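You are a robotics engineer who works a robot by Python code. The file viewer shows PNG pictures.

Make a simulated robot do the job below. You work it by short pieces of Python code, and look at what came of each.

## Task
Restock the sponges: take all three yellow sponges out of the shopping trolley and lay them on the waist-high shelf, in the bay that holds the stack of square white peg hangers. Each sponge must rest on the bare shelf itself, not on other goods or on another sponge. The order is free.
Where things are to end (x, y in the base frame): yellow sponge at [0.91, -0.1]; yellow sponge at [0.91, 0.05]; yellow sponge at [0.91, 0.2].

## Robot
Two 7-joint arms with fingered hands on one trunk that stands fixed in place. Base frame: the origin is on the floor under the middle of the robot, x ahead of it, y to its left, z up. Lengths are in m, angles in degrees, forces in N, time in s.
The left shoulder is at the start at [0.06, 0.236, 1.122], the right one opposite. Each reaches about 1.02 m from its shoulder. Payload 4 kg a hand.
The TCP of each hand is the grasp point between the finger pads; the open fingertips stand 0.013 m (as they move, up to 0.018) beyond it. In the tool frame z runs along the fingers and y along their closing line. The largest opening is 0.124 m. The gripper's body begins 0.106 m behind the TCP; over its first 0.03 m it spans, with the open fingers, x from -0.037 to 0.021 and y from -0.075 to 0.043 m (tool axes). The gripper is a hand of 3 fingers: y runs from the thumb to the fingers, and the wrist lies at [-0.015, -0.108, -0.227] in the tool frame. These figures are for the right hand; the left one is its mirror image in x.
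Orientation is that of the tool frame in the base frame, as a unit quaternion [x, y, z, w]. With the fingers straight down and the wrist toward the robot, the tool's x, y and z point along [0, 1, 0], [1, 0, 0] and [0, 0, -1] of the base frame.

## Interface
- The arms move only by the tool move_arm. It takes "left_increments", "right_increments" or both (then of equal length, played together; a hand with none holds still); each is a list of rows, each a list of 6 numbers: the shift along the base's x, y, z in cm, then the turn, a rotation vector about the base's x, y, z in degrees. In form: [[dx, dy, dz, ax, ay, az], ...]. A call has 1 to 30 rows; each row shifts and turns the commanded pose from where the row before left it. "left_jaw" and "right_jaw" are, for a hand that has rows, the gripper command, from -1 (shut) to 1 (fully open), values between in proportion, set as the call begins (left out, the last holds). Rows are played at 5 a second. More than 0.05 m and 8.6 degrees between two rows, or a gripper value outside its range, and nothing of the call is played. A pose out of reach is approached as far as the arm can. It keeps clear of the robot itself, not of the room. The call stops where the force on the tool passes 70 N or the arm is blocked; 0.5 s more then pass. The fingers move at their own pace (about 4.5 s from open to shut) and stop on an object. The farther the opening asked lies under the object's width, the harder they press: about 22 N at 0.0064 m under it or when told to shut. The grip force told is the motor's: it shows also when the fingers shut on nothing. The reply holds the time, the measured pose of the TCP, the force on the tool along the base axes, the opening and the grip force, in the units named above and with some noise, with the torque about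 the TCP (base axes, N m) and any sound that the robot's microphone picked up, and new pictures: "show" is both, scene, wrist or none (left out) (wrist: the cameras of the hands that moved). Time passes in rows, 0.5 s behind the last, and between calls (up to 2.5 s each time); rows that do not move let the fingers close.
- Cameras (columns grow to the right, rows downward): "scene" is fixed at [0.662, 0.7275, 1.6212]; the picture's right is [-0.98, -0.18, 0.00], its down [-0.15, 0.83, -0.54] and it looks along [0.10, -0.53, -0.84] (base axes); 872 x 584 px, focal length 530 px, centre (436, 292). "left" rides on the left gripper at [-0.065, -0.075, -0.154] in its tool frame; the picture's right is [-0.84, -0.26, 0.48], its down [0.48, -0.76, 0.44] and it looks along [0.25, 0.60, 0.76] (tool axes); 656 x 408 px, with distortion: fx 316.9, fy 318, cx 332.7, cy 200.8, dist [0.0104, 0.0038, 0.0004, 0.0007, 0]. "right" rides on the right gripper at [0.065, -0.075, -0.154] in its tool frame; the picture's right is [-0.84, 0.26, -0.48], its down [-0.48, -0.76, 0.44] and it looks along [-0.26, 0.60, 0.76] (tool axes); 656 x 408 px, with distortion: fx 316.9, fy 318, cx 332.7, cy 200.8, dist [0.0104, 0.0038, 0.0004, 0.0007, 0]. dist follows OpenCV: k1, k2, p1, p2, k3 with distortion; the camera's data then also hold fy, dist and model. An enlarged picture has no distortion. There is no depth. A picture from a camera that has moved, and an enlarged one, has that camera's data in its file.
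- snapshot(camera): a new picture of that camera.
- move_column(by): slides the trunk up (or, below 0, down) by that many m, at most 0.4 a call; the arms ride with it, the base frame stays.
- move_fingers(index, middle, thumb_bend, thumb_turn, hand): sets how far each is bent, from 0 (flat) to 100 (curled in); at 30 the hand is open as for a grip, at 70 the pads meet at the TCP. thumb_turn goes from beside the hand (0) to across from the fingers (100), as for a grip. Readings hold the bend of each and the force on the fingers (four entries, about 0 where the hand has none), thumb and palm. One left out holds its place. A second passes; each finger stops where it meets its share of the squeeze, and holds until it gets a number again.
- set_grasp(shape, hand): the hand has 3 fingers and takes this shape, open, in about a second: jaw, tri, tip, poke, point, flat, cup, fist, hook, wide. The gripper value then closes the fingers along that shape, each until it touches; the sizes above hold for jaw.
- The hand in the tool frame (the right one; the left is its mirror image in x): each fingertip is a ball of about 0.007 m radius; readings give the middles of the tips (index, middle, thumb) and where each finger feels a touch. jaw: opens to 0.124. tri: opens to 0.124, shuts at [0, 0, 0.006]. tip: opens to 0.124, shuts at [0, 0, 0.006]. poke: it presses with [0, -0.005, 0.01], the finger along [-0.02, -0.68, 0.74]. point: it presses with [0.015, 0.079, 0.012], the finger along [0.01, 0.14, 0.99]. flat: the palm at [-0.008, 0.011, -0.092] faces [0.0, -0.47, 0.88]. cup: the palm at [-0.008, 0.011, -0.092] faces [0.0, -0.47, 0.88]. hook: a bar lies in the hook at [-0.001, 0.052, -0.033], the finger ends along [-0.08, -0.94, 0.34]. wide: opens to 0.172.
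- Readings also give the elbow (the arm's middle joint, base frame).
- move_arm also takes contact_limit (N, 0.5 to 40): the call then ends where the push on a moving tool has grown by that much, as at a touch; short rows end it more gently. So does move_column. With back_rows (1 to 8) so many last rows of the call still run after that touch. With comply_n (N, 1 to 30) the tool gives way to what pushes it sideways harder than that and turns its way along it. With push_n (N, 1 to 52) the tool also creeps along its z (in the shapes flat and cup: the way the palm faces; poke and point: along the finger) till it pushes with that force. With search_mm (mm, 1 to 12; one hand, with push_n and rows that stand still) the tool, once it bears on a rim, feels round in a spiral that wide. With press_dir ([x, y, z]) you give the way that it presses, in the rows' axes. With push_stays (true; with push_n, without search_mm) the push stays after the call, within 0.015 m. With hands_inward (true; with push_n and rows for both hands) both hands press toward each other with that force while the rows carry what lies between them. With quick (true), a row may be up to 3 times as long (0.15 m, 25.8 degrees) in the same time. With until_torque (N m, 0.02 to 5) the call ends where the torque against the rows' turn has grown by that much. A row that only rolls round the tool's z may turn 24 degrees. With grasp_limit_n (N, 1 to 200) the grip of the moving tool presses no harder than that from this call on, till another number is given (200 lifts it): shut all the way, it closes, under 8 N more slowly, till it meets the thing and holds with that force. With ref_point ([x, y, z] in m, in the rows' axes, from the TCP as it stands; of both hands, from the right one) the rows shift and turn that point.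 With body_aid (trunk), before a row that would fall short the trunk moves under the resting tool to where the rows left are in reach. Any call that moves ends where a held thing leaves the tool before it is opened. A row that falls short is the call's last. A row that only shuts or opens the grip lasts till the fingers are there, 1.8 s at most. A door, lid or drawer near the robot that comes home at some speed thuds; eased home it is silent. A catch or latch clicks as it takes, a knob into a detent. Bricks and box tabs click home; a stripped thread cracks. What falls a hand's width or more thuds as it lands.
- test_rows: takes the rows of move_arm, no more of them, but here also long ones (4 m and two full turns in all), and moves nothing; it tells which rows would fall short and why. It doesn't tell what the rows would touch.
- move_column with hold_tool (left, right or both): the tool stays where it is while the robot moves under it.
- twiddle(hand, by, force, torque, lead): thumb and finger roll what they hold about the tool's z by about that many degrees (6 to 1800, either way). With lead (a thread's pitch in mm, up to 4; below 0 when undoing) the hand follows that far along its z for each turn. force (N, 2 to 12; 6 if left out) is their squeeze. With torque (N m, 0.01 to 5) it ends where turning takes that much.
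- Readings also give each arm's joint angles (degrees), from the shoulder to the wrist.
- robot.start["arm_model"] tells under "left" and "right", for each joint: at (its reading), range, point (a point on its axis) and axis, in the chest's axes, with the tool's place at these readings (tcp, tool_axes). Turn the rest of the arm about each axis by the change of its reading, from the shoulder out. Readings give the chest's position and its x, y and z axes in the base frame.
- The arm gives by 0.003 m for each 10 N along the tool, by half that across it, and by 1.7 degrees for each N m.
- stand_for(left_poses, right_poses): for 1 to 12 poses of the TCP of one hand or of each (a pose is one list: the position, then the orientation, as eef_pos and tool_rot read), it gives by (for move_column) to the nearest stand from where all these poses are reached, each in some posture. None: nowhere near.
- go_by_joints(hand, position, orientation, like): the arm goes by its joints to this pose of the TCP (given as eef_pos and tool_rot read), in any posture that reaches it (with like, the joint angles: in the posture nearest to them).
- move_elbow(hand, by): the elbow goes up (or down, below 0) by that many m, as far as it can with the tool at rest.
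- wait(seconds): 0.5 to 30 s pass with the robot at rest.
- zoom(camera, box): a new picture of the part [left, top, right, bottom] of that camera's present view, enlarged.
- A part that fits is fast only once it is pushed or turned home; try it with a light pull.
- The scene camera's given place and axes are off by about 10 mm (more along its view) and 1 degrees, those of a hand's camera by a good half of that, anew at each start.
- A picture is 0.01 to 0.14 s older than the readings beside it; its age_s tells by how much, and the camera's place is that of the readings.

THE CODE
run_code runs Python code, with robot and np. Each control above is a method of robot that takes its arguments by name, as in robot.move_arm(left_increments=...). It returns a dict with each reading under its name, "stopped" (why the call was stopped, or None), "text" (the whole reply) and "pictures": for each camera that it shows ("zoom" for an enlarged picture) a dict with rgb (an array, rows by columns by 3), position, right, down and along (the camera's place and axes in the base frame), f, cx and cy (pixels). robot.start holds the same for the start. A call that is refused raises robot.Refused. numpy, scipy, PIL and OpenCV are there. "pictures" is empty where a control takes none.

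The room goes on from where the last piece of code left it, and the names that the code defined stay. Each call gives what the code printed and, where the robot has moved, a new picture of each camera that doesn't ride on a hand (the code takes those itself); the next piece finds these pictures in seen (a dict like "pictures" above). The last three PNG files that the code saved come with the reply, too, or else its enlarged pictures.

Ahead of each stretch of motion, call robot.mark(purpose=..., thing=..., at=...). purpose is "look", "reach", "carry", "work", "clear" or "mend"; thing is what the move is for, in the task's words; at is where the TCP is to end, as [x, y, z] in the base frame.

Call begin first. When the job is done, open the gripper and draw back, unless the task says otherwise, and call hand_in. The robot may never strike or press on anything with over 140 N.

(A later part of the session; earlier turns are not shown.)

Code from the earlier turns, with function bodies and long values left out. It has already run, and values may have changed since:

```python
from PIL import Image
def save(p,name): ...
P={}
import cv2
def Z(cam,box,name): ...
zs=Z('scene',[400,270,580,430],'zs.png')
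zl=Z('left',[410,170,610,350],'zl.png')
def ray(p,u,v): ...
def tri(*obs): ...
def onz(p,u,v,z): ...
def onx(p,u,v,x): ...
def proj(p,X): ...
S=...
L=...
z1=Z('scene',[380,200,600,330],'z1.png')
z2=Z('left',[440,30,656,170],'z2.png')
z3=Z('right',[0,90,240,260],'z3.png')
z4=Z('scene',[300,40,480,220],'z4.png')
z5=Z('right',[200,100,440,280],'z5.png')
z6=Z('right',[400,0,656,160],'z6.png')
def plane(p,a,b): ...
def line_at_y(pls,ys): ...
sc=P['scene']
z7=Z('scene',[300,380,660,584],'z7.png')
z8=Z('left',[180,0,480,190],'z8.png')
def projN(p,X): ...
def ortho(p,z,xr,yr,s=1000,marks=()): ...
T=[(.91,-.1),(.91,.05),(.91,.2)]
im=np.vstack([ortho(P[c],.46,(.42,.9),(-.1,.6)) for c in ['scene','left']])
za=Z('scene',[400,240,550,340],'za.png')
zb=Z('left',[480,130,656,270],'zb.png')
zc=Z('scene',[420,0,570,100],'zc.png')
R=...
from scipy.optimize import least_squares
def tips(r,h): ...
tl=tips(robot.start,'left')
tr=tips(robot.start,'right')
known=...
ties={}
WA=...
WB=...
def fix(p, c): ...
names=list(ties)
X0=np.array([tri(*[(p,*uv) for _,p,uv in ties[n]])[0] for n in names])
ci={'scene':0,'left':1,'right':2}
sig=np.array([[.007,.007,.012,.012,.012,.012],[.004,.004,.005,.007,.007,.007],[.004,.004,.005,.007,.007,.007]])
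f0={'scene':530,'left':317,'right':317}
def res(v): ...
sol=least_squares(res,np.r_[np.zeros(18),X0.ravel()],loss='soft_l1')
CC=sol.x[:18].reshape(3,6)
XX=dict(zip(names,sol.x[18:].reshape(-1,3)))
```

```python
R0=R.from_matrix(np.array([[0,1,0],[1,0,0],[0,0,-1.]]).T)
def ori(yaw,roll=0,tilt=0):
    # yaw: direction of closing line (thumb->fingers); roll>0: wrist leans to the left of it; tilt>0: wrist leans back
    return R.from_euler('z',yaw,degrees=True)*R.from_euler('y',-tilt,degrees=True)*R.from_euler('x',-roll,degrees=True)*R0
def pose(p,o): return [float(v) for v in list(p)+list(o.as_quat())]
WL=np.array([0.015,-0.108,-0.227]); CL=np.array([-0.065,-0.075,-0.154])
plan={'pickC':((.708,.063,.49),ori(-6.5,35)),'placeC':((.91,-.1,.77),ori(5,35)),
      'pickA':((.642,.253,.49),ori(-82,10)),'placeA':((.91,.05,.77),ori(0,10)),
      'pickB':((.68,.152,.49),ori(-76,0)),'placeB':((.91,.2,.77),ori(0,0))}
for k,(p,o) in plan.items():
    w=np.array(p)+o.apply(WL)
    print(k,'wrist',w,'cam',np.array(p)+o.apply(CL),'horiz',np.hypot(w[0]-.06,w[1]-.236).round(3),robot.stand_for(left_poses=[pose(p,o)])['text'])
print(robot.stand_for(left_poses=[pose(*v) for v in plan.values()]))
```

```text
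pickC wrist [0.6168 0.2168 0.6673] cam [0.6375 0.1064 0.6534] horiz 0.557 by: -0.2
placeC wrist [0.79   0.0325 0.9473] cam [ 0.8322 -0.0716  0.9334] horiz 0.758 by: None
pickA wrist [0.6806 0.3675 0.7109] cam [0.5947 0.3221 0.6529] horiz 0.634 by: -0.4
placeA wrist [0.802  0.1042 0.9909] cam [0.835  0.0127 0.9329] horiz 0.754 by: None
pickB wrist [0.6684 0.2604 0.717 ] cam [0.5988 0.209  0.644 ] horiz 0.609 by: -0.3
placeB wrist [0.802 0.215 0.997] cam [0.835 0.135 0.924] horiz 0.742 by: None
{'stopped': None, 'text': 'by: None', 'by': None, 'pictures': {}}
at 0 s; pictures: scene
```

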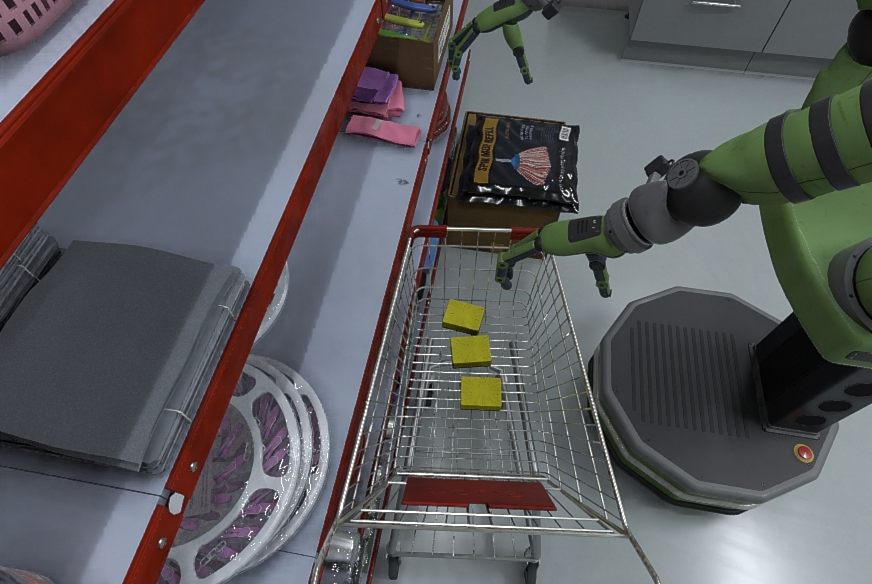

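```python
cur=robot.start
def getpose(r,h='left'): return np.array(r[h+'_eef_pos']),R.from_quat(r[h+'_tool_rot'])
def row(p0,o0,p1,o1): return [float(v) for v in np.r_[(np.array(p1)-p0)*100,(o1*o0.inv()).as_rotvec(degrees=True)]]
p0,o0=getpose(cur)
rows=[row(p0,o0,(.84,.22,.90),R0)]+[[1,0,0,0,0,0]]*12
print(robot.test_rows(left_increments=rows))
for x in [.84,.86,.87,.88,.89,.9]:
    print(x,robot.stand_for(left_poses=[pose((x,.22,.77),R0)])['text'])
for k in ['placeC','placeA','placeB']:
    p,o=plan[k]
    print(k,robot.test_rows(left_increments=[row(p0,o0,np.array(p)+[0,0,.15],o)])['text'])
```

```text
{'stopped': None, 'text': 'left hand would fall short: row 12, 13 (row 12: the arm is stretched; short by 0.008 m and 0.0 degrees; no clear posture reaches the last pose from here; it does with the tool turned by [0.0, -30.0, 0.0] degrees about the base axes; with body_aid the robot looks for a place from which the rows are in reach)\nleft fingertips at the last pose, as now bent (base frame): [[1.027, 0.211, 0.896], [1.028, 0.228, 0.896], [0.889, 0.219, 0.899]]', 'left hand would fall short': 'row 12, 13 (row 12: the arm is stretched; short by 0.008 m and 0.0 degrees; no clear posture reaches the last pose from here; it does with the tool turned by [0.0, -30.0, 0.0] degrees about the base axes; with body_aid the robot looks for a place from which the rows are in reach)', 'left fingertips at the last pose, as now bent (base frame)': [[1.027, 0.211, 0.896], [1.028, 0.228, 0.896], [0.889, 0.219, 0.899]], 'pictures': {}}
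0.84 by: -0.1
0.86 by: -0.1
0.87 by: -0.1
0.88 by: -0.1
0.89 by: -0.1
0.9 by: -0.1
placeC every row is in reach
left fingertips at the last pose, as now bent (base frame): [[0.978, -0.104, 0.922], [0.977, -0.09, 0.912], [0.84, -0.108, 0.919]]
placeA every row is in reach
left fingertips at the last pose, as now bent (base frame): [[0.977, 0.04, 0.918], [0.978, 0.057, 0.915], [0.84, 0.049, 0.919]]
placeB every row is in reach
left fingertips at the last pose, as now bent (base frame): [[0.977, 0.191, 0.916], [0.978, 0.208, 0.916], [0.839, 0.199, 0.919]]
at 0 s; pictures: scene
```

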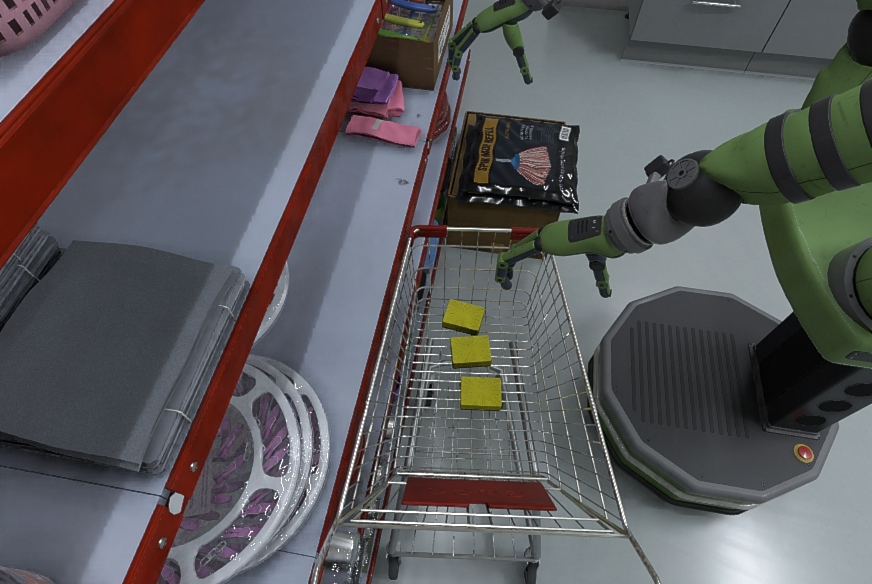

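```python
from scipy.spatial.transform import Slerp
from scipy.ndimage import gaussian_filter1d
def path(start,wps,v=0.036,w=6.5,blend=0.035,nmin=3):
    Ps=[np.array(start[0],float)]+[np.array(p,float) for p,_ in wps]; Os=[start[1]]+[o for _,o in wps]
    k=v/w
    seg=[max(np.linalg.norm(Ps[i+1]-Ps[i]),k*np.degrees((Os[i+1]*Os[i].inv()).magnitude()),1e-4) for i in range(len(wps))]
    s=np.r_[0,np.cumsum(seg)]; N=801; u=np.linspace(0,s[-1],N)
    Pd=np.stack([np.interp(u,s,[p[j] for p in Ps]) for j in range(3)],1)
    Rv=(Slerp(s,R.concatenate(Os))(np.clip(u,0,s[-1]))*Os[0].inv()).as_rotvec()
    D=np.c_[Pd,Rv]
    if len(wps)>1:
        E=np.vstack([2*D[0]-D[:0:-1],D,2*D[-1]-D[-2::-1]])
        D=gaussian_filter1d(E,min(blend/(u[1]-u[0]),N/5),axis=0)[N-1:2*N-1]
    ds=np.maximum(np.linalg.norm(np.diff(D[:,:3],axis=0),axis=1),k*np.degrees(np.linalg.norm(np.diff(D[:,3:],axis=0),axis=1)))
    a=np.r_[0,np.cumsum(ds)]
    n=int(min(30,max(nmin,np.ceil(a[-1]/v+2.5))))
    prof=np.array([min(1,(i+1)/3,(n-i)/4) for i in range(n)]); t=np.r_[0,np.cumsum(prof)]/prof.sum()*a[-1]
    Q=np.stack([np.interp(t,a,D[:,j]) for j in range(6)],1)
    poses=[(q[:3],R.from_rotvec(q[3:])*Os[0]) for q in Q]
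    return [row(*poses[i],*poses[i+1]) for i in range(n)],poses
up=np.array([0,0,.15])
oC=ori(-6.5,35,2); oCp=ori(3,35,2); oA=ori(-82,4,4); oAp=ori(0,4,4); oB=ori(-76,0,4); oBp=ori(0,0,4)
seq=[((.69,.11,.76),oC),((.708,.063,.49),oC),((.72,.07,.82),oC),((.91,-.1,.83),oCp),((.91,-.1,.765),oCp),((.9,-.08,.84),oCp),((.66,.24,.80),oA),((.642,.253,.48),oA),((.66,.24,.8),oA),((.91,.05,.83),oAp),((.91,.05,.765),oAp),((.9,.05,.84),oAp),((.69,.15,.8),oB),((.68,.152,.48),oB)]
rows=[];pp,oo=p0,o0
for p,o in seq:
    rows.append(row(pp,oo,np.array(p)+up,o)); pp,oo=np.array(p)+up,o
print(robot.test_rows(left_increments=rows)['text'])
AM=robot.start['arm_model']['left']
def fk(q,chest):
    pts=np.array(AM['point'],float); ax=np.array(AM['axis'],float); t=np.array(AM['tcp'],float); Rt=R.from_matrix(np.array(AM['tool_axes']).T)
    for i in range(7):
        r=R.from_rotvec(ax[i]/np.linalg.norm(ax[i])*np.radians(q[i]-AM['at'][i])); c=pts[i].copy()
        if i<6: pts[i+1:]=c+r.apply(pts[i+1:]-c); ax[i+1:]=r.apply(ax[i+1:])
        t=c+r.apply(t-c); Rt=r*Rt
    return t+chest,Rt,pts+chest,ax
def ik(q,p,o,chest):
    q=np.array(q,float)
    for _ in range(60):
        t,Rt,pts,ax=fk(q,chest); e=np.r_[p-t,(o*Rt.inv()).as_rotvec()]
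        if np.linalg.norm(e)<1e-4: break
        J=np.vstack([np.cross(ax,t-pts).T,ax.T]); dq=J.T@np.linalg.solve(J@J.T+1e-4*np.eye(6),e)
        q+=np.degrees(dq)*min(1,.1/np.abs(dq).max())
    return q,pts,np.linalg.norm(e)
q=AM['at']; chest=np.array([0.002,0,1.122-.15]); pp,oo=p0-up,o0
for p,o in seq:
    _,ps=path((pp,oo),[(p,o)])
    for a,b in ps: q,pts,e=ik(q,a,b,chest)
    print(p,np.round(q),'elbow',pts[3],'wrist',pts[5],round(e,4)); pp,oo=np.array(p),o
```

```text
every row is in reach
left fingertips at the last pose, as now bent (base frame): [[0.687, 0.082, 0.631], [0.704, 0.086, 0.631], [0.662, 0.218, 0.624]]
(0.69, 0.11, 0.76) [  28.   48.   32.  104. -119.   -0.  105.] elbow [0.3496 0.4413 1.1543] wrist [0.5931 0.2645 0.9332] 0.0
(0.708, 0.063, 0.49) [  38.   90.   43.   82. -143.   10.   96.] elbow [0.3878 0.437  0.8666] wrist [0.6111 0.2175 0.6632] 0.0
(0.72, 0.07, 0.82) [   4.   42.    8.   98. -113.  -11.  116.] elbow [0.3526 0.3434 1.2216] wrist [0.6231 0.2245 0.9932] 0.0
(0.91, -0.1, 0.83) [ -25.   79.  -36.   35. -128.  -31.  181.] elbow [0.4285 0.1122 1.0645] wrist [0.7889 0.0364 1.0033] 0.0
(0.91, -0.1, 0.765) [ -23.   83.  -32.   35. -126.  -27.  176.] elbow [0.4359 0.1144 1.0315] wrist [0.7889 0.0364 0.9383] 0.0001
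(0.9, -0.08, 0.84) [ -25.   74.  -33.   44. -126.  -29.  175.] elbow [0.4215 0.1223 1.0988] wrist [0.7789 0.0564 1.0132] 0.0001
(0.66, 0.24, 0.8) [   4.   43.   -9.   83. -149.  -61.   71.] elbow [0.356  0.3526 1.2133] wrist [0.6735 0.3662 1.0172] 0.0
(0.642, 0.253, 0.48) [  18.   74.   -5.   71. -144.  -47.   51.] elbow [0.4321 0.3776 0.9964] wrist [0.6554 0.3792 0.6972] 0.0001
(0.66, 0.24, 0.8) [   4.   43.   -9.   83. -148.  -61.   71.] elbow [0.3561 0.3521 1.2134] wrist [0.6735 0.3662 1.0172] 0.0001
(0.91, 0.05, 0.83) [ -29.   77.  -55.   41. -141.  -37.  178.] elbow [0.4171 0.1037 1.0933] wrist [0.7869 0.0809 1.0472] 0.0
(0.91, 0.05, 0.765) [ -28.   81.  -53.   43. -139.  -31.  176.] elbow [0.4237 0.1005 1.0668] wrist [0.7869 0.0809 0.9822] 0.0
(0.9, 0.05, 0.84) [ -32.   75.  -55.   46. -141.  -36.  177.] elbow [0.4079 0.0979 1.1121] wrist [0.7769 0.0809 1.0571] 0.0001
(0.69, 0.15, 0.8) [  -2.   44.   -6.   86. -146.  -47.   78.] elbow [0.3629 0.3178 1.2191] wrist [0.6749 0.2732 1.0188] 0.0
(0.68, 0.152, 0.48) [  13.   76.    2.   73. -140.  -32.   55.] elbow [0.445  0.3383 0.994 ] wrist [0.6648 0.2752 0.6988] 0.0001
at 0 s; pictures: scene
```

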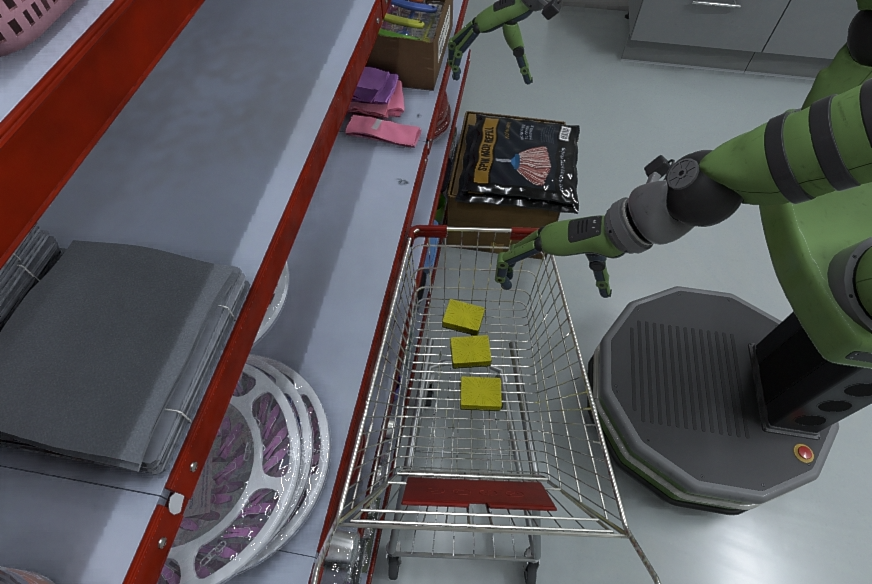

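```python
def brief(r):
    print({k:r[k] for k in ['t','stopped','left_eef_pos','left_wrist_force','left_finger_gap','left_gripper_force','left_finger forces','left_fingertips','left_joint angles','left_elbow','chest position'] if k in r})
def snap(c='left'):
    return robot.snapshot(camera=c)['pictures'][c]
robot.mark(purpose='reach',thing='yellow sponge',at=[.708,.063,.49])
cur=robot.move_column(by=-0.15); brief(cur)
L1=snap()
def zoom_at(cam,p,X,half,name=None):
    u,v=proj(p,X); W,H=(656,408) if cam!='scene' else (872,584); hw=half*W/H
    l=int(np.clip(u-hw,0,W-2*hw)); t=int(np.clip(v-half,0,H-2*half))
    z=robot.zoom(camera=cam,box=[l,t,int(l+2*hw),int(t+2*half)])['pictures']['zoom']
    if name: save(z,name)
    return z
zl1=zoom_at('left',L1,(.68,.15,.5),100,'zl1.png')
cmd=getpose(cur)
rows,ps=path(cmd,[((.68,.125,.79),ori(-5,26,2)),((.70,.085,.63),oC)])
print(len(rows),robot.test_rows(left_increments=rows)['text'])
```

```text
{'t': 2.5, 'stopped': None, 'left_eef_pos': [0.5658, 0.2736, 0.8404], 'left_wrist_force': [0.2, -1.1, 0.6], 'left_finger_gap': 0.1233, 'left_gripper_force': 0.1, 'left_finger forces': [0.0, 0.0, 0.0, 0.0, 0.0, 0.1], 'left_fingertips': [[-0.0077, 0.0689, 0.0052], [0.0086, 0.0681, 0.0041], [0.0001, -0.0683, 0.0016]], 'left_joint angles': [-10.5, 14.5, -14.3, 127.6, -92.8, 11.0, 80.1], 'left_elbow': [0.1961, 0.35, 1.3287], 'chest position': [0.0018, -0.0003, 0.9713]}
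13 every row is in reach
left fingertips at the last pose, as now bent (base frame): [[0.766, 0.067, 0.633], [0.768, 0.081, 0.624], [0.63, 0.091, 0.626]]
at 2 s; pictures: scene, zl1.png
```

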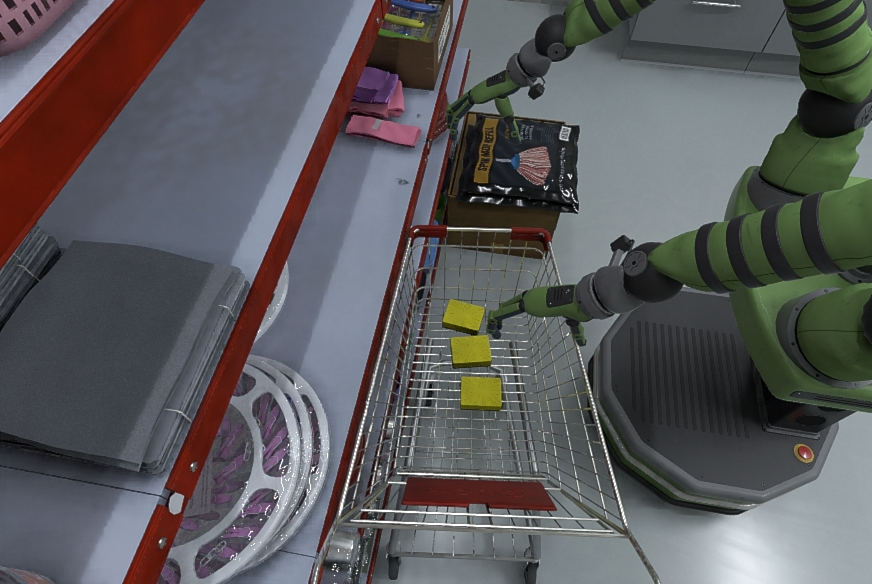

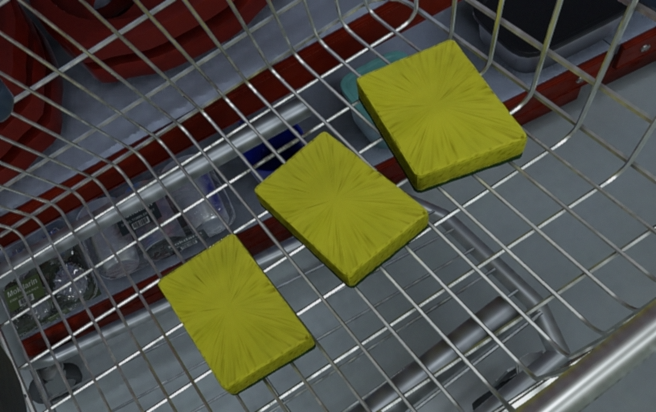

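```python
zs1=Z('scene',[470,280,610,370],'tmp.png'); r1=cur
zs1b=Z('scene',[420,70,560,160],'tmp.png')
import os; os.remove('tmp.png')
def go(wps,jaw=None,v=0.036,w=6.5,blend=0.035,nmin=3,extra=0,**kw):
    global cur,cmd
    rows,ps=path(cmd,wps,v,w,blend,nmin)
    rows+= [[0]*6]*extra
    if jaw is not None: kw['left_jaw']=jaw
    cur=robot.move_arm(left_increments=rows,**kw); brief(cur)
    cmd=ps[-1] if not cur['stopped'] else getpose(cur)
    print('err',getpose(cur)[0]-ps[-1][0],(getpose(cur)[1]*ps[-1][1].inv()).as_rotvec(degrees=True))
    return cur
go([((.68,.125,.79),ori(-5,26,2)),((.70,.085,.63),oC)])
L2=snap(); r2=cur; save(L2,'l2.png')
zl2=zoom_at('left',L2,(.708,.063,.5),100,'zl2.png')
```

```text
tmp.png (584, 872, 3) {'position': array([0.662 , 0.7275, 1.6212]), 'right': array([-0.9845, -0.1755,  0.    ]), 'down': array([-0.1474,  0.8268, -0.5428]), 'along': array([ 0.0953, -0.5344, -0.8399]), 'f': 3299.8, 'cx': -211.8, 'cy': 86.5, 'age_s': 0.03}
tmp.png (584, 872, 3) {'position': array([0.662 , 0.7275, 1.6212]), 'right': array([-0.9845, -0.1755,  0.    ]), 'down': array([-0.1474,  0.8268, -0.5428]), 'along': array([ 0.0953, -0.5344, -0.8399]), 'f': 3299.8, 'cx': 99.7, 'cy': 1394.5, 'age_s': 0.03}
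{'t': 6.2, 'stopped': None, 'left_eef_pos': [0.698, 0.0856, 0.6311], 'left_wrist_force': [-0.5, -0.6, 0.0], 'left_finger_gap': 0.1234, 'left_gripper_force': 0.0, 'left_finger forces': [0.1, 0.1, 0.0, 0.0, 0.1, 0.1], 'left_fingertips': [[-0.0077, 0.0689, 0.0052], [0.0086, 0.0681, 0.0041], [0.0001, -0.0683, 0.0016]], 'left_joint angles': [37.1, 70.0, 42.1, 98.0, -137.9, 11.3, 105.6], 'left_elbow': [0.3809, 0.4739, 0.9996], 'chest position': [0.0028, 0.0, 0.9719]}
err [-0.002   0.0006  0.0011] [-0.0234 -0.2034  0.0532]
at 6 s; pictures: scene, l2.png, zl2.png
```

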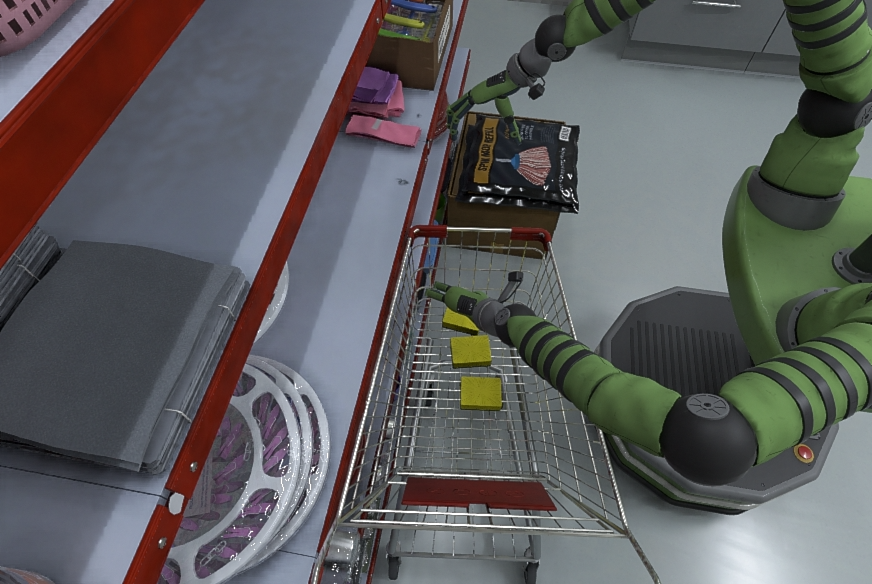

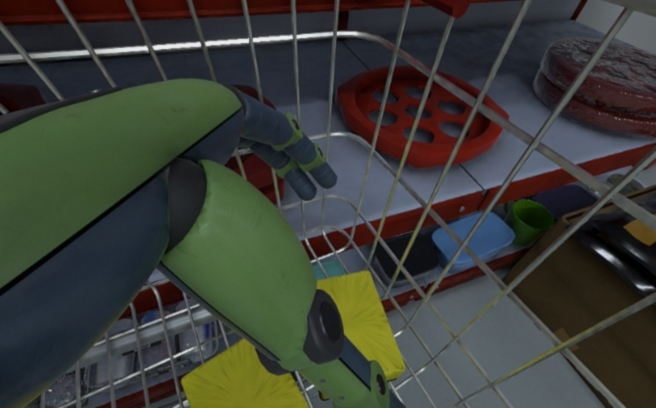

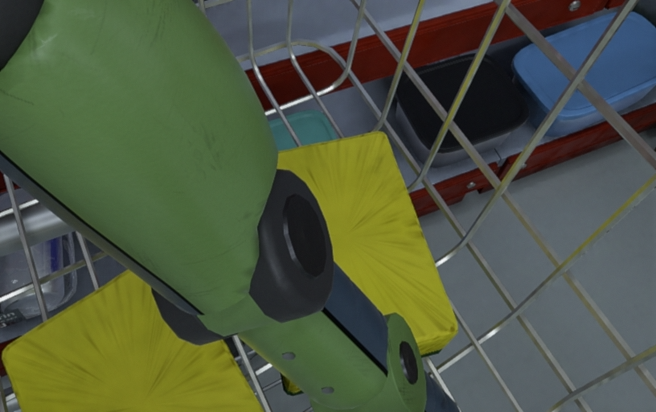

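```python
L1c={'A':[(233,234),(313,336),(229,385),(159,283)],'B':[(325,131),(427,210),(349,275),(255,190)],'C':[(453,40),(526,136),(418,178),(356,78)]}
for k in L1c:
    for i,a in enumerate(L1c[k]): ties[k+str(i)].append(('left',zl1,a))
new={'C0':(384,131),'C1':(457,326),'B3':(2,348),'w33':(449,122),'w43':(501,188),'w42':(577,80),'w53':(563,268),'w44':(468,240),'w54':(516,313),'w34':(422,178),'w23':(404,63),'w63':(636,365)}
for n,a in new.items():
    print(n,a,proj(fix(zl2,CC[1]),XX[n])); ties[n].append(('left',zl2,a))
def solve():
    global names,CC,XX,sol
    names=list(ties); X0=np.array([XX[n] if n in XX else tri(*[(p,*uv) for _,p,uv in ties[n]])[0] for n in names])
    sol=least_squares(res,np.r_[CC.ravel(),X0.ravel()],loss='soft_l1')
    CC=sol.x[:18].reshape(3,6); XX=dict(zip(names,sol.x[18:].reshape(-1,3)))
    print(CC,np.sqrt(np.mean(sol.fun**2)),np.abs(sol.fun).max())
    for k in 'ABC':
        q=np.array([XX[k+str(i)] for i in range(4)]); d=q[0]-q[1]+q[3]-q[2]; e=q[3]-q[0]+q[2]-q[1]
        print(k,q.mean(0),'yaw',np.degrees(np.arctan2(d[1],d[0])).round(1),(np.degrees(np.arctan2(e[1],e[0]))-90).round(1),'size',np.linalg.norm(d)/2,np.linalg.norm(e)/2,q[:,2])
    for n in ['w44','w43','r1','r2','sm1','sm2','seam']: print(n,XX[n])
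solve()
save(zs1,'zs1.png'); save(zs1b,'zs1b.png')
zs2=Z('scene',[405,255,535,345],'zs2.png')
for z,r,h in [(zs1,r1,'left'),(zs1b,r1,'right'),(zs2,r2,'left')]:
    print([proj(fix(z,CC[0]),t) for t in tips(r,h)])
```

```text
C0 (384, 131) [376.6128 130.4432]
C1 (457, 326) [450.3094 325.0008]
B3 (2, 348) [  6.8805 344.6817]
w33 (449, 122) [440.8731 119.3161]
w43 (501, 188) [492.9245 187.23  ]
w42 (577, 80) [566.4689  79.9218]
w53 (563, 268) [553.3014 265.8355]
w44 (468, 240) [459.5768 238.6729]
w54 (516, 313) [510.0285 311.4093]
w34 (422, 178) [415.3735 175.1308]
w23 (404, 63) [396.0398  60.396 ]
w63 (636, 365) [623.5345 359.3849]
[[-0.0027 -0.0045  0.0143  0.0061  0.0081  0.0051]
 [-0.0047  0.0055  0.0052  0.012   0.0111  0.0048]
 [-0.0005  0.0027 -0.005  -0.0004  0.0004 -0.0107]] 0.5419023338565468 1.9217146575870385
A [0.6413 0.2488 0.5154] yaw 8.0 5.6 size 0.08763707909692424 0.06437159937525896 [0.5163 0.5193 0.513  0.513 ]
B [0.6771 0.1506 0.5172] yaw 13.6 13.5 size 0.08813977093969323 0.06460564228098431 [0.5158 0.5217 0.5158 0.5154]
C [0.7057 0.0615 0.5167] yaw -7.2 -7.0 size 0.08685997836303463 0.06531088026552621 [0.5167 0.5177 0.5155 0.5169]
w44 [0.6916 0.0036 0.4956]
w43 [0.6929 0.0019 0.5445]
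r1 [0.7611 0.0037 0.7551]
r2 [0.8316 0.0442 0.7574]
sm1 [ 0.8782 -0.1116  0.7591]
sm2 [ 0.8824 -0.3314  0.7648]
seam [ 0.8526 -0.25    0.7595]
zs2.png (584, 872, 3) {'position': array([0.662 , 0.7275, 1.6212]), 'right': array([-0.9845, -0.1755,  0.    ]), 'down': array([-0.1474,  0.8268, -0.5428]), 'along': array([ 0.0953, -0.5344, -0.8399]), 'f': 3437.7, 'cx': 215.4, 'cy': 240.1, 'age_s': 0.028}
[array([172.2313, 303.7637]), array([169.357 , 354.6955]), array([688.5753, 397.8529])]
[array([210.2774, 431.7817]), array([216.4551, 398.492 ]), array([609.3857, 453.5364])]
[array([235.7245, 203.8566]), array([225.6623, 250.5446]), array([619.9958, 329.4898])]
at 6 s; pictures: zs1.png, zs1b.png, zs2.png
```

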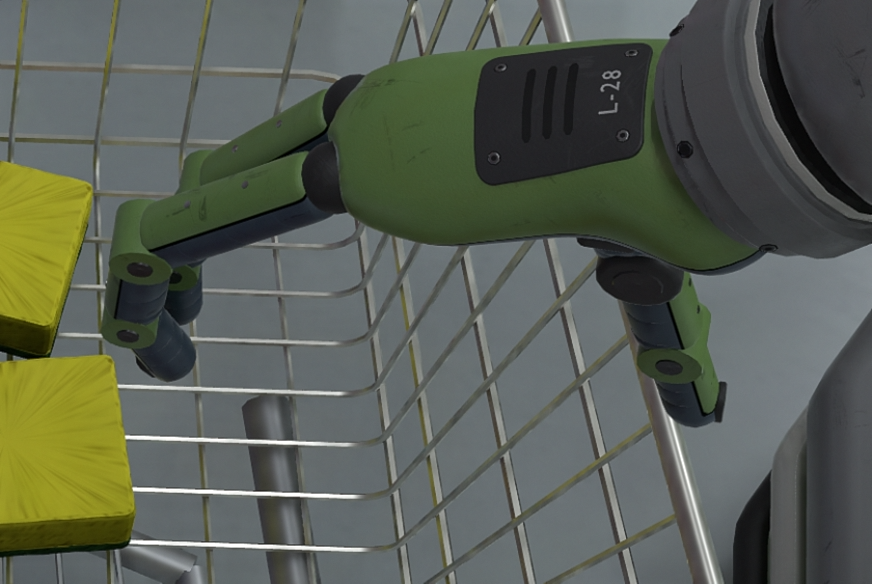

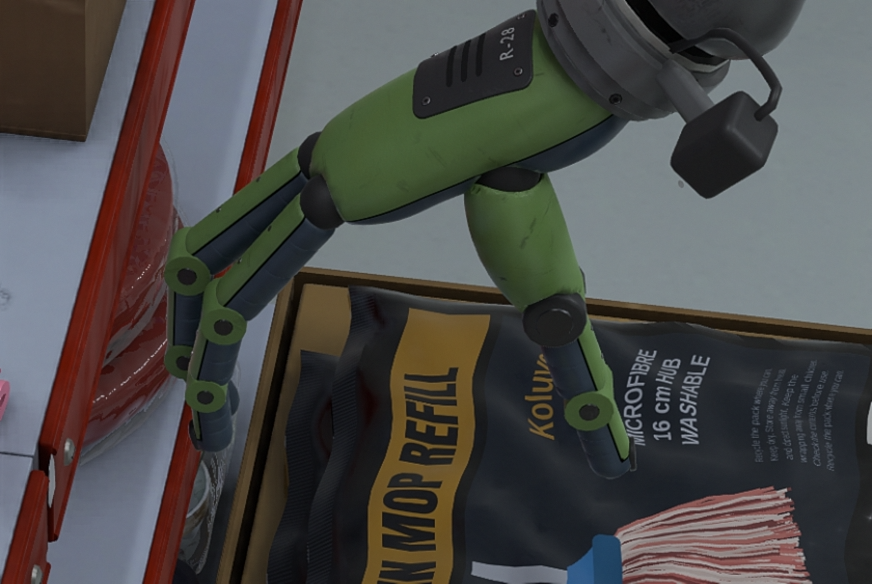

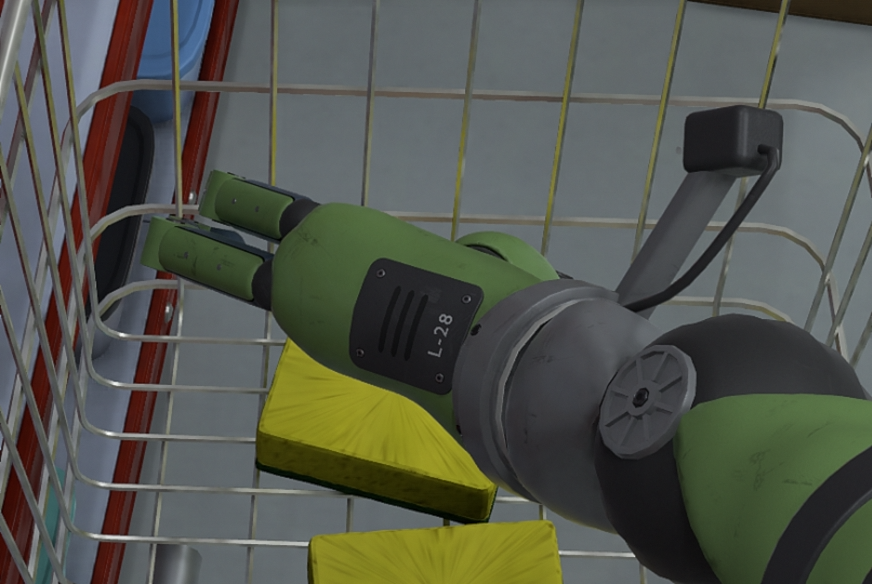

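```python
t1=tips(r1,'left'); t1r=tips(r1,'right')
known+=[('scene',zs1,(172,357),t1[1]),('scene',zs1,(694,402),t1[2]),('scene',zs1b,(214,433),t1r[0]),('scene',zs1b,(612,457),t1r[2])]
solve()
FS=lambda p:fix(p,CC[0]); FL=lambda p:fix(p,CC[1])
# thickness
for n,uv in [('C2',(453,557)),('C3',(246,508))]:
    o,d=ray(FS(za),*uv); X=XX[n]; s=(X[1]-o[1])/d[1]; print(n,'bottom',o+s*d)
print('near rim',line_at_y([plane(FS(zs),(679,0),(836,584)),plane(FL(zl),(450,412),(656,276)),plane(FL(zl1),(520,412),(656,322))],[0.05,.2,.35]))
print('far rim',line_at_y([plane(FS(z7),(201,0),(100,410)),plane(FL(z8),(345,381),(656,197))],[0.05,.2,.35,.5]))
rimA=onz(FS(zs),679,0,.757); rimB=onz(FS(z7),780,420,.765); print(rimA,rimB)
print('upper bottom edge',line_at_y([plane(FS(z4),(389,0),(155,584)),plane(fix(z6,CC[2]),(20,22),(325,272))],[-.1,.2]))
print('shelf lip',onz(FS(z4),484,584,.757),onz(FL(z8),335,366,.757),onz(FL(z8),656,170,.757))
def segd(a,b,c,d):
    t=np.linspace(0,1,80)[:,None]; return np.linalg.norm((a+t*(b-a))[:,None]-(c+t*(d-c))[None],axis=2).min()
rA=rimA+(rimA-rimB)*.2
chest=np.array(cur['chest position']); q0=np.array(cur['left_joint angles'])
def swivel(q,p,o,dz):
    q,pts,_=ik(q,p,o,chest); zt=pts[3][2]+dz
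    for _ in range(400):
        t,Rt,pts,ax=fk(q,chest)
        if abs(pts[3][2]-zt)<.002: break
        J=np.vstack([np.cross(ax,t-pts).T,ax.T]); n=np.linalg.svd(J)[2][-1]
        s=np.sign((fk(q+n*.1,chest)[2][3][2]-pts[3][2])*(zt-pts[3][2]))
        q,_,_=ik(q+s*n*1.0,p,o,chest)
    return q
def sim(q,start,seq):
    pp,oo=start
    for p,o in seq:
        _,ps=path((pp,oo),[(p,o)],v=.015,w=3)
        for a,b in ps: q,pts,e=ik(q,a,b,chest)
        print('  ',p,np.round(q),'elbow',pts[3],'rim dist',segd(pts[3],pts[5],rA,rimB).round(3)); pp,oo=np.array(p),o
    return q
for dz in [0,.06,.09,.12]:
    q=swivel(q0,*cmd,dz); print(dz,np.round(q))
    sim(q,cmd,[((.706,.066,.512),oC),((.72,.07,.82),oC),((.91,-.1,.83),oCp),((.91,-.1,.775),oCp)])
```

```text
[[-0.0022 -0.0044  0.0153  0.0067  0.0072  0.0053]
 [-0.0045  0.005   0.0058  0.0128  0.0117  0.0047]
 [-0.0006  0.0028 -0.0042  0.0006  0.0013 -0.0108]] 0.5435146075373724 1.854570872593262
A [0.6422 0.2481 0.5154] yaw 8.0 5.6 size 0.08758230134950612 0.0643244092659197 [0.5163 0.5194 0.513  0.513 ]
B [0.6779 0.1499 0.5171] yaw 13.6 13.5 size 0.0880909091723048 0.06459356563707028 [0.5158 0.5216 0.5158 0.5154]
C [0.7065 0.0608 0.5166] yaw -7.2 -7.0 size 0.08687519574115192 0.06533988635286804 [0.5166 0.5175 0.5154 0.5168]
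w44 [0.6925 0.0028 0.4953]
w43 [0.6938 0.0012 0.5443]
r1 [0.7617 0.0032 0.7551]
r2 [0.8322 0.0437 0.7574]
sm1 [ 0.8787 -0.112   0.7592]
sm2 [ 0.8829 -0.3314  0.7652]
seam [ 0.8531 -0.2501  0.7598]
C2 bottom [0.6657 0.0985 0.4925]
C3 bottom [0.7538 0.088  0.4889]
near rim [[0.5323 0.05   0.7462]
 [0.5026 0.2    0.775 ]
 [0.4728 0.35   0.8038]]
far rim [[0.8361 0.05   0.7508]
 [0.8345 0.2    0.7547]
 [0.8329 0.35   0.7586]
 [0.8313 0.5    0.7626]]
[0.5304 0.0716 0.757 ] [0.4151 0.5172 0.765 ]
upper bottom edge [[ 0.9353 -0.1     1.0348]
 [ 0.9362  0.2     1.0316]]
shelf lip [ 0.8528 -0.0049  0.757 ] [0.8526 0.3183 0.757 ] [0.8518 0.0579 0.757 ]
0 [  36.   70.   41.   97. -137.   10.  106.]
   (0.706, 0.066, 0.512) [  38.   87.   42.   85. -146.   10.  102.] elbow [0.391  0.4438 0.8902] rim dist 0.044
   (0.72, 0.07, 0.82) [   7.   42.   12.   98. -119.  -10.  120.] elbow [0.3534 0.354  1.2167] rim dist 0.267
   (0.91, -0.1, 0.83) [ -25.   79.  -34.   36. -130.  -31.  182.] elbow [0.4293 0.1144 1.0668] rim dist 0.288
   (0.91, -0.1, 0.775) [ -23.   82.  -31.   36. -128.  -27.  177.] elbow [0.4358 0.1163 1.0398] rim dist 0.25
0.06 [  25.   63.   25.   97. -212.    9.  192.]
   (0.706, 0.066, 0.512) [  26.   79.   24.   85. -217.   11.  190.] elbow [0.4241 0.3997 0.9556] rim dist 0.068
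   (0.72, 0.07, 0.82) [  20.   45.   30.   98. -205.   -6.  198.] elbow [0.3556 0.4034 1.1826] rim dist 0.267
   (0.91, -0.1, 0.83) [ -11.   76.   14.   36. -200.  -27.  211.] elbow [0.4464 0.1752 1.0564] rim dist 0.284
   (0.91, -0.1, 0.775) [ -10.   80.   14.   36. -201.  -23.  209.] elbow [0.4515 0.175  1.0278] rim dist 0.247
0.09 [  16.   61.   13.   97. -235.   15.  223.]
   (0.706, 0.066, 0.512) [  16.   76.    9.   85. -235.   20.  220.] elbow [0.4427 0.3493 0.9938] rim dist 0.076
   (0.72, 0.07, 0.82) [  25.   48.   38.   98. -237.   -9.  226.] elbow [0.3567 0.4234 1.1633] rim dist 0.267
   (0.91, -0.1, 0.83) [  -5.   79.   37.   36. -232.  -31.  223.] elbow [0.4533 0.1971 1.0341] rim dist 0.269
   (0.91, -0.1, 0.775) [  -4.   83.   36.   36. -233.  -27.  223.] elbow [0.4566 0.1965 1.0062] rim dist 0.235
0.12 [   3.   60.   -5.   97. -243.   26.  242.]
   (0.706, 0.066, 0.512) [   4.   76.   -7.   85. -237.   30.  237.] elbow [0.4542 0.284  1.0191] rim dist 0.078
   (0.72, 0.07, 0.82) [  -3.   41.   -2.   98. -282.   16.  289.] elbow [0.352  0.3146 1.2337] rim dist 0.267
   (0.91, -0.1, 0.83) [ -26.   79.  -39.   36. -304.   32.  360.] elbow [0.4276 0.1077 1.0649] rim dist 0.286
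   (0.91, -0.1, 0.775) [ -24.   83.  -36.   36. -302.   28.  355.] elbow [0.4339 0.1094 1.0381] rim dist 0.249
at 6 s; pictures: none, as the robot has not moved
```

```python
for roll,tilt,yaw in [(28,0,-7),(25,0,-7),(25,-3,-7),(20,0,-7),(20,-3,-7)]:
    print(roll,tilt); sim(q0,cmd,[((.706,.066,.512),ori(yaw,roll,tilt))])
tipsT=np.array(cur['left_fingertips']+[[0,.09,-.02],list(CL)])
for roll,dz in [(30,.07),(30,.09),(30,.11)]:
    o=ori(-7,roll,0); pre=np.array([.706,.072,.575])
    q=swivel(q0,*cmd,dz); q=q+np.array([0,0,0,0,180,-2*q[5],-180])
    q,pts,e=ik(q,pre,o,chest); print('goal',roll,dz,np.round(q,1),pts[3])
    for t in np.linspace(0,1,7):
        p,Rt,pts,_=fk(q0+t*(q-q0),chest); Tp=p+Rt.apply(tipsT); print('    ',round(t,2),p,'index',Tp[0],'knuckle',Tp[3],'thumb',Tp[2],'cam',Tp[4])
    sim(q,(pre,o),[((.706,.066,.512),o),((.72,.07,.82),o),((.91,-.1,.83),ori(8,roll,0)),((.91,-.1,.775),ori(8,roll,0))])
```

```text
28 0
   (0.706, 0.066, 0.512) [  32.   83.   37.   86. -142.   15.  103.] elbow [0.4113 0.4206 0.9264] rim dist 0.065
25 0
   (0.706, 0.066, 0.512) [  30.   82.   36.   87. -142.   18.  103.] elbow [0.4158 0.4136 0.9343] rim dist 0.068
25 -3
   (0.706, 0.066, 0.512) [  25.   79.   30.   85. -135.   14.  103.] elbow [0.4274 0.3926 0.9589] rim dist 0.081
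20 0
   (0.706, 0.066, 0.512) [  27.   81.   34.   88. -141.   22.  103.] elbow [0.4235 0.4    0.9475] rim dist 0.071
20 -3
   (0.706, 0.066, 0.512) [  23.   78.   29.   86. -133.   18.  102.] elbow [0.4334 0.3782 0.971 ] rim dist 0.083
goal 30 0.07 [ 14.3  67.2  12.5  91.6 -38.  -11.4  23.9] [0.432  0.3564 1.0552]
     0.0 [0.6978 0.0844 0.6337] index [0.7651 0.0674 0.6368] knuckle [0.7877 0.0857 0.654 ] thumb [0.63   0.0913 0.6294] cam [0.6203 0.1283 0.7938]
     0.17 [0.6759 0.071  0.6132] index [0.7421 0.0499 0.6112] knuckle [0.767  0.0666 0.6267] thumb [0.6085 0.0821 0.6141] cam [0.6135 0.118  0.779 ]
     0.33 [0.6628 0.0606 0.5999] index [0.7279 0.0369 0.5949] knuckle [0.7541 0.0526 0.6092] thumb [0.5959 0.0744 0.6037] cam [0.6097 0.1103 0.7681]
     0.5 [0.6598 0.0541 0.591 ] index [0.7245 0.0294 0.5851] knuckle [0.7511 0.0449 0.599 ] thumb [0.5932 0.0687 0.5958] cam [0.6099 0.1049 0.7598]
     0.67 [0.667  0.0527 0.5845] index [0.7321 0.0289 0.5793] knuckle [0.7583 0.0446 0.5937] thumb [0.6002 0.0665 0.5884] cam [0.6142 0.1016 0.7529]
     0.83 [0.6831 0.0582 0.5792] index [0.7492 0.0368 0.5759] knuckle [0.7743 0.053  0.5916] thumb [0.6158 0.0695 0.5809] cam [0.6223 0.1005 0.7467]
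     1.0 [0.706 0.072 0.575] index [0.7733 0.0544 0.5743] knuckle [0.7965 0.071  0.5923] thumb [0.6381 0.0796 0.5736] cam [0.6341 0.1017 0.7409]
   (0.706, 0.066, 0.512) [ 15.  75.  12.  86. -40. -13.  23.] elbow [0.4428 0.3474 1.0002] rim dist 0.082
   (0.72, 0.07, 0.82) [ 15.  44.  26.  97. -34.   9.  28.] elbow [0.3563 0.3803 1.1982] rim dist 0.281
   (0.91, -0.1, 0.83) [-15.  77.  10.  32. -29.  33.  43.] elbow [0.4419 0.1511 1.0561] rim dist 0.288
   (0.91, -0.1, 0.775) [-14.  81.   9.  33. -29.  28.  44.] elbow [0.4465 0.1509 1.0313] rim dist 0.253
goal 30 0.09 [  9.3  66.5   5.8  91.6 -48.9 -14.9  39.7] [0.436  0.3313 1.0688]
     0.0 [0.6978 0.0844 0.6337] index [0.7651 0.0674 0.6368] knuckle [0.7877 0.0857 0.654 ] thumb [0.63   0.0913 0.6294] cam [0.6203 0.1283 0.7938]
     0.17 [0.6729 0.0685 0.6097] index [0.7391 0.0472 0.607 ] knuckle [0.7641 0.0638 0.6223] thumb [0.6056 0.0798 0.6111] cam [0.612  0.1156 0.7759]
     0.33 [0.6576 0.0577 0.5935] index [0.7226 0.0338 0.5874] knuckle [0.749  0.0494 0.6013] thumb [0.5909 0.0716 0.5984] cam [0.6074 0.1069 0.7627]
     0.5 [0.6533 0.0519 0.5829] index [0.7179 0.0272 0.5754] knuckle [0.7448 0.0425 0.5889] thumb [0.5869 0.0667 0.5892] cam [0.6072 0.1015 0.7531]
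     0.67 [0.6606 0.0517 0.5764] index [0.7256 0.0279 0.5695] knuckle [0.7521 0.0434 0.5834] thumb [0.5939 0.0655 0.582 ] cam [0.6116 0.099  0.7465]
     0.83 [0.6787 0.058  0.5735] index [0.7447 0.0367 0.569 ] knuckle [0.7701 0.0527 0.5844] thumb [0.6114 0.0693 0.5765] cam [0.6207 0.0991 0.7424]
     1.0 [0.706 0.072 0.575] index [0.7733 0.0544 0.5743] knuckle [0.7965 0.071  0.5923] thumb [0.6381 0.0796 0.5736] cam [0.6341 0.1017 0.7409]
   (0.706, 0.066, 0.512) [ 10.  75.   4.  86. -49. -17.  38.] elbow [0.4488 0.3184 1.0156] rim dist 0.083
   (0.72, 0.07, 0.82) [ 18.  46.  31.  97. -50.  12.  41.] elbow [0.3578 0.3955 1.1857] rim dist 0.281
   (0.91, -0.1, 0.83) [-11.  78.  23.  32. -46.  35.  49.] elbow [0.4462 0.1631 1.0471] rim dist 0.282
   (0.91, -0.1, 0.775) [-10.  82.  22.  33. -47.  30.  50.] elbow [0.4503 0.1635 1.0223] rim dist 0.249
goal 30 0.11 [  3.6  66.3  -2.   91.6 -55.  -19.3  51.4] [0.4392 0.301  1.0809]
     0.0 [0.6978 0.0844 0.6337] index [0.7651 0.0674 0.6368] knuckle [0.7877 0.0857 0.654 ] thumb [0.63   0.0913 0.6294] cam [0.6203 0.1283 0.7938]
     0.17 [0.6682 0.0649 0.6049] index [0.7341 0.0431 0.6014] knuckle [0.7595 0.0596 0.6164] thumb [0.6009 0.0765 0.6072] cam [0.6097 0.1125 0.7719]
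     0.33 [0.6494 0.0531 0.5853] index [0.714  0.0287 0.5777] knuckle [0.741  0.0441 0.591 ] thumb [0.5829 0.0675 0.5918] cam [0.6035 0.1024 0.7557]
     0.5 [0.6436 0.048  0.5729] index [0.7078 0.023  0.5635] knuckle [0.7352 0.038  0.5762] thumb [0.5775 0.0631 0.5812] cam [0.6028 0.0971 0.7446]
     0.67 [0.6517 0.0494 0.5665] index [0.7163 0.0254 0.5577] knuckle [0.7434 0.0407 0.571 ] thumb [0.5852 0.0633 0.5741] cam [0.6077 0.0957 0.7383]
     0.83 [0.673  0.0572 0.5667] index [0.7389 0.0359 0.5607] knuckle [0.7646 0.0518 0.5758] thumb [0.6058 0.0686 0.571 ] cam [0.6183 0.0975 0.7368]
     1.0 [0.706 0.072 0.575] index [0.7733 0.0544 0.5743] knuckle [0.7965 0.071  0.5923] thumb [0.6381 0.0796 0.5736] cam [0.6341 0.1017 0.7409]
   (0.706, 0.066, 0.512) [  4.  75.  -4.  86. -53. -22.  49.] elbow [0.4528 0.2866 1.0273] rim dist 0.083
   (0.72, 0.07, 0.82) [ 24.  48.  39.  97. -64.  16.  52.] elbow [0.36   0.4155 1.1656] rim dist 0.281
   (0.91, -0.1, 0.83) [ -8.  80.  36.  32. -61.  38.  52.] elbow [0.4498 0.1724 1.036 ] rim dist 0.274
   (0.91, -0.1, 0.775) [ -7.  83.  34.  33. -62.  33.  54.] elbow [0.4533 0.1737 1.0108] rim dist 0.241
at 6 s; pictures: none, as the robot has not moved
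```

```python
LIM=np.array(AM['range'])+[4,-4]
def ik(q,p,o,chest):
    q=np.array(q,float)
    for _ in range(60):
        t,Rt,pts,ax=fk(q,chest); e=np.r_[p-t,(o*Rt.inv()).as_rotvec()]
        if np.linalg.norm(e)<1e-4: break
        J=np.vstack([np.cross(ax,t-pts).T,ax.T])
        for _ in range(3):
            dq=J.T@np.linalg.solve(J@J.T+1e-4*np.eye(6),e)
            bad=((q<=LIM[:,0])&(dq<0))|((q>=LIM[:,1])&(dq>0))
            if not bad.any(): break
            J[:,bad]=0
        q=np.clip(q+np.degrees(dq)*min(1,.1/np.abs(dq).max()),LIM[:,0],LIM[:,1])
    return q,pts,np.linalg.norm(e)
oC=ori(-7,22,-1); oCp=ori(0,22,-1); oA=ori(-83,0,4); oAp=ori(0,0,4); oB=ori(-76.5,20,6); oBp=ori(0,20,6)
seq=[((.706,.066,.512),oC),((.72,.07,.82),oC),((.91,.05,.83),oCp),((.91,.05,.775),oCp),((.9,.05,.84),oCp),((.66,.24,.80),oA),((.642,.248,.51),oA),((.66,.24,.8),oA),((.91,.2,.83),oAp),((.91,.2,.775),oAp),((.9,.2,.84),oAp),((.69,.15,.8),oB),((.678,.15,.51),oB),((.69,.15,.8),oB),((.91,-.1,.83),oBp),((.91,-.1,.775),oBp)]
sim(q0,cmd,seq)
rows=[];pp,oo=cmd
for p,o in seq:
    rows.append(row(pp,oo,np.array(p),o)); pp,oo=np.array(p),o
print(robot.test_rows(left_increments=rows)['text'])
```

```text
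(0.706, 0.066, 0.512) [  27.   80.   33.   87. -139.   19.  103.] elbow [0.424  0.3992 0.9501] rim dist 0.074
   (0.72, 0.07, 0.82) [ 16.  46.  33.  96. -68.  20.  57.] elbow [0.361  0.3839 1.1895] rim dist 0.295
   (0.91, 0.05, 0.83) [  4.  74.  43.  38. -58.  44.  30.] elbow [0.4515 0.2661 1.0478] rim dist 0.286
   (0.91, 0.05, 0.775) [  6.  77.  41.  39. -59.  39.  31.] elbow [0.4552 0.2701 1.0231] rim dist 0.258
   (0.9, 0.05, 0.84) [  6.  71.  42.  43. -58.  43.  33.] elbow [0.4467 0.2801 1.0638] rim dist 0.301
   (0.66, 0.24, 0.8) [ 50.  67.  76.  86. -49.  65. -59.] elbow [0.3255 0.5301 1.0207] rim dist 0.256
   (0.642, 0.248, 0.51) [ 54.  89.  61.  79. -61.  52. -74.] elbow [0.3215 0.5146 0.8569] rim dist 0.046
   (0.66, 0.24, 0.8) [ 50.  67.  76.  86. -49.  65. -59.] elbow [0.3255 0.5301 1.0206] rim dist 0.256
   (0.91, 0.2, 0.83) [ 10.  65.  36.  50. -74.  43.  33.] elbow [0.4321 0.3251 1.0883] rim dist 0.321
   (0.91, 0.2, 0.775) [ 11.  68.  34.  51. -77.  39.  36.] elbow [0.4378 0.3267 1.0662] rim dist 0.292
   (0.9, 0.2, 0.84) [ 11.  63.  36.  54. -75.  43.  35.] elbow [0.4252 0.3332 1.1024] rim dist 0.333
   (0.69, 0.15, 0.8) [ 34.  76.  73.  65. -42.  76. -48.] elbow [0.4038 0.4385 0.9909] rim dist 0.228
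   (0.678, 0.15, 0.51) [ 35.  99.  64.  50. -50.  67. -67.] elbow [0.3997 0.3934 0.833 ] rim dist 0.047
   (0.69, 0.15, 0.8) [ 34.  76.  73.  65. -42.  76. -48.] elbow [0.4038 0.4386 0.9909] rim dist 0.228
   (0.91, -0.1, 0.83) [-11.  80.  34.  30. -63.  38.  43.] elbow [0.4467 0.1573 1.0383] rim dist 0.278
   (0.91, -0.1, 0.775) [ -9.  83.  32.  32. -65.  34.  45.] elbow [0.4504 0.1595 1.0145] rim dist 0.245
every row is in reach
left fingertips at the last pose, as now bent (base frame): [[0.977, -0.11, 0.781], [0.978, -0.094, 0.775], [0.84, -0.101, 0.766]]
at 6 s; pictures: scene
```

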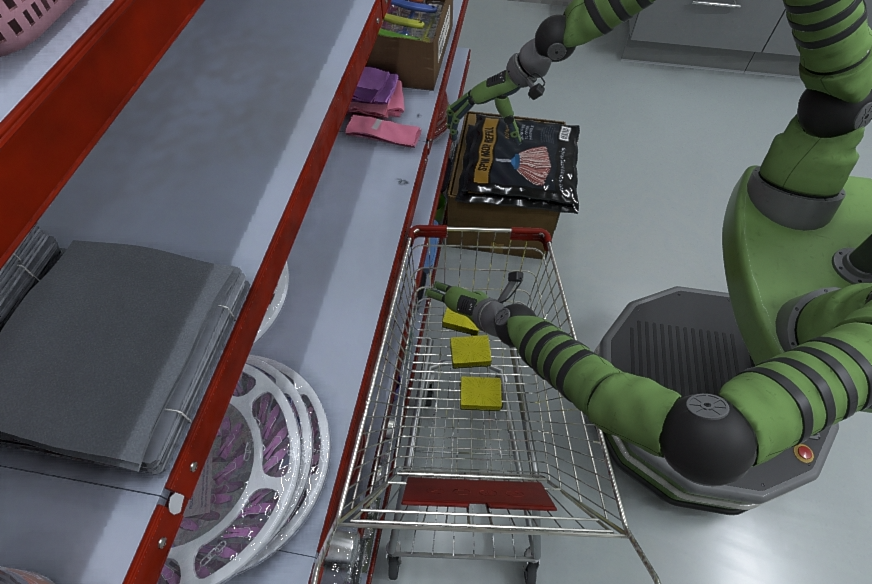

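```python
robot.mark(purpose='reach',thing='yellow sponge',at=[.707,.064,.513])
go([((.708,.064,.533),oC)],jaw=0.8,v=.022,w=4)
pe=np.array(cur['left_elbow']); p,o=getpose(cur); print('rim dist',segd(pe,p+o.apply(WL),rA,rimB)); print(tips(cur,'left'))
L3=snap(); r3=cur; save(L3,'l3.png')
zl3=zoom_at('left',L3,(.7065,.061,.51),130,'zl3.png')
print([proj(FL(zl3),XX['C%d'%i]) for i in range(4)])
zs3=Z('scene',[410,270,630,417],'zs3.png')
```

```text
{'t': 8.3, 'stopped': None, 'left_eef_pos': [0.7061, 0.0629, 0.5333], 'left_wrist_force': [0.0, -0.8, -0.1], 'left_finger_gap': 0.1125, 'left_gripper_force': 0.0, 'left_finger forces': [0.0, 0.1, 0.0, 0.0, 0.0, 0.0], 'left_fingertips': [[-0.0078, 0.063, 0.005], [0.0088, 0.063, 0.005], [0.0004, -0.0638, 0.0043]], 'left_joint angles': [26.1, 77.2, 33.3, 89.4, -137.5, 19.9, 103.6], 'left_elbow': [0.425, 0.4012, 0.9715], 'chest position': [0.0024, 0.0012, 0.9712]}
err [-0.0019 -0.0011  0.0003] [-0.1097 -0.0325  0.0437]
rim dist 0.08440288572329148
[[0.7675 0.0462 0.5306]
 [0.7693 0.0615 0.5243]
 [0.6426 0.0694 0.5302]]
[array([379.4019,  98.0744]), array([468.0877, 304.1477]), array([277.1044, 372.1363]), array([229.7871, 142.0007])]
zs3.png (584, 872, 3) {'position': array([0.662 , 0.7275, 1.6212]), 'right': array([-0.9845, -0.1755,  0.    ]), 'down': array([-0.1474,  0.8268, -0.5428]), 'along': array([ 0.0953, -0.5344, -0.8399]), 'f': 2099.9, 'cx': 103.1, 'cy': 87.9, 'age_s': 0.031}
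at 8 s; pictures: scene, l3.png, zl3.png, zs3.png
```

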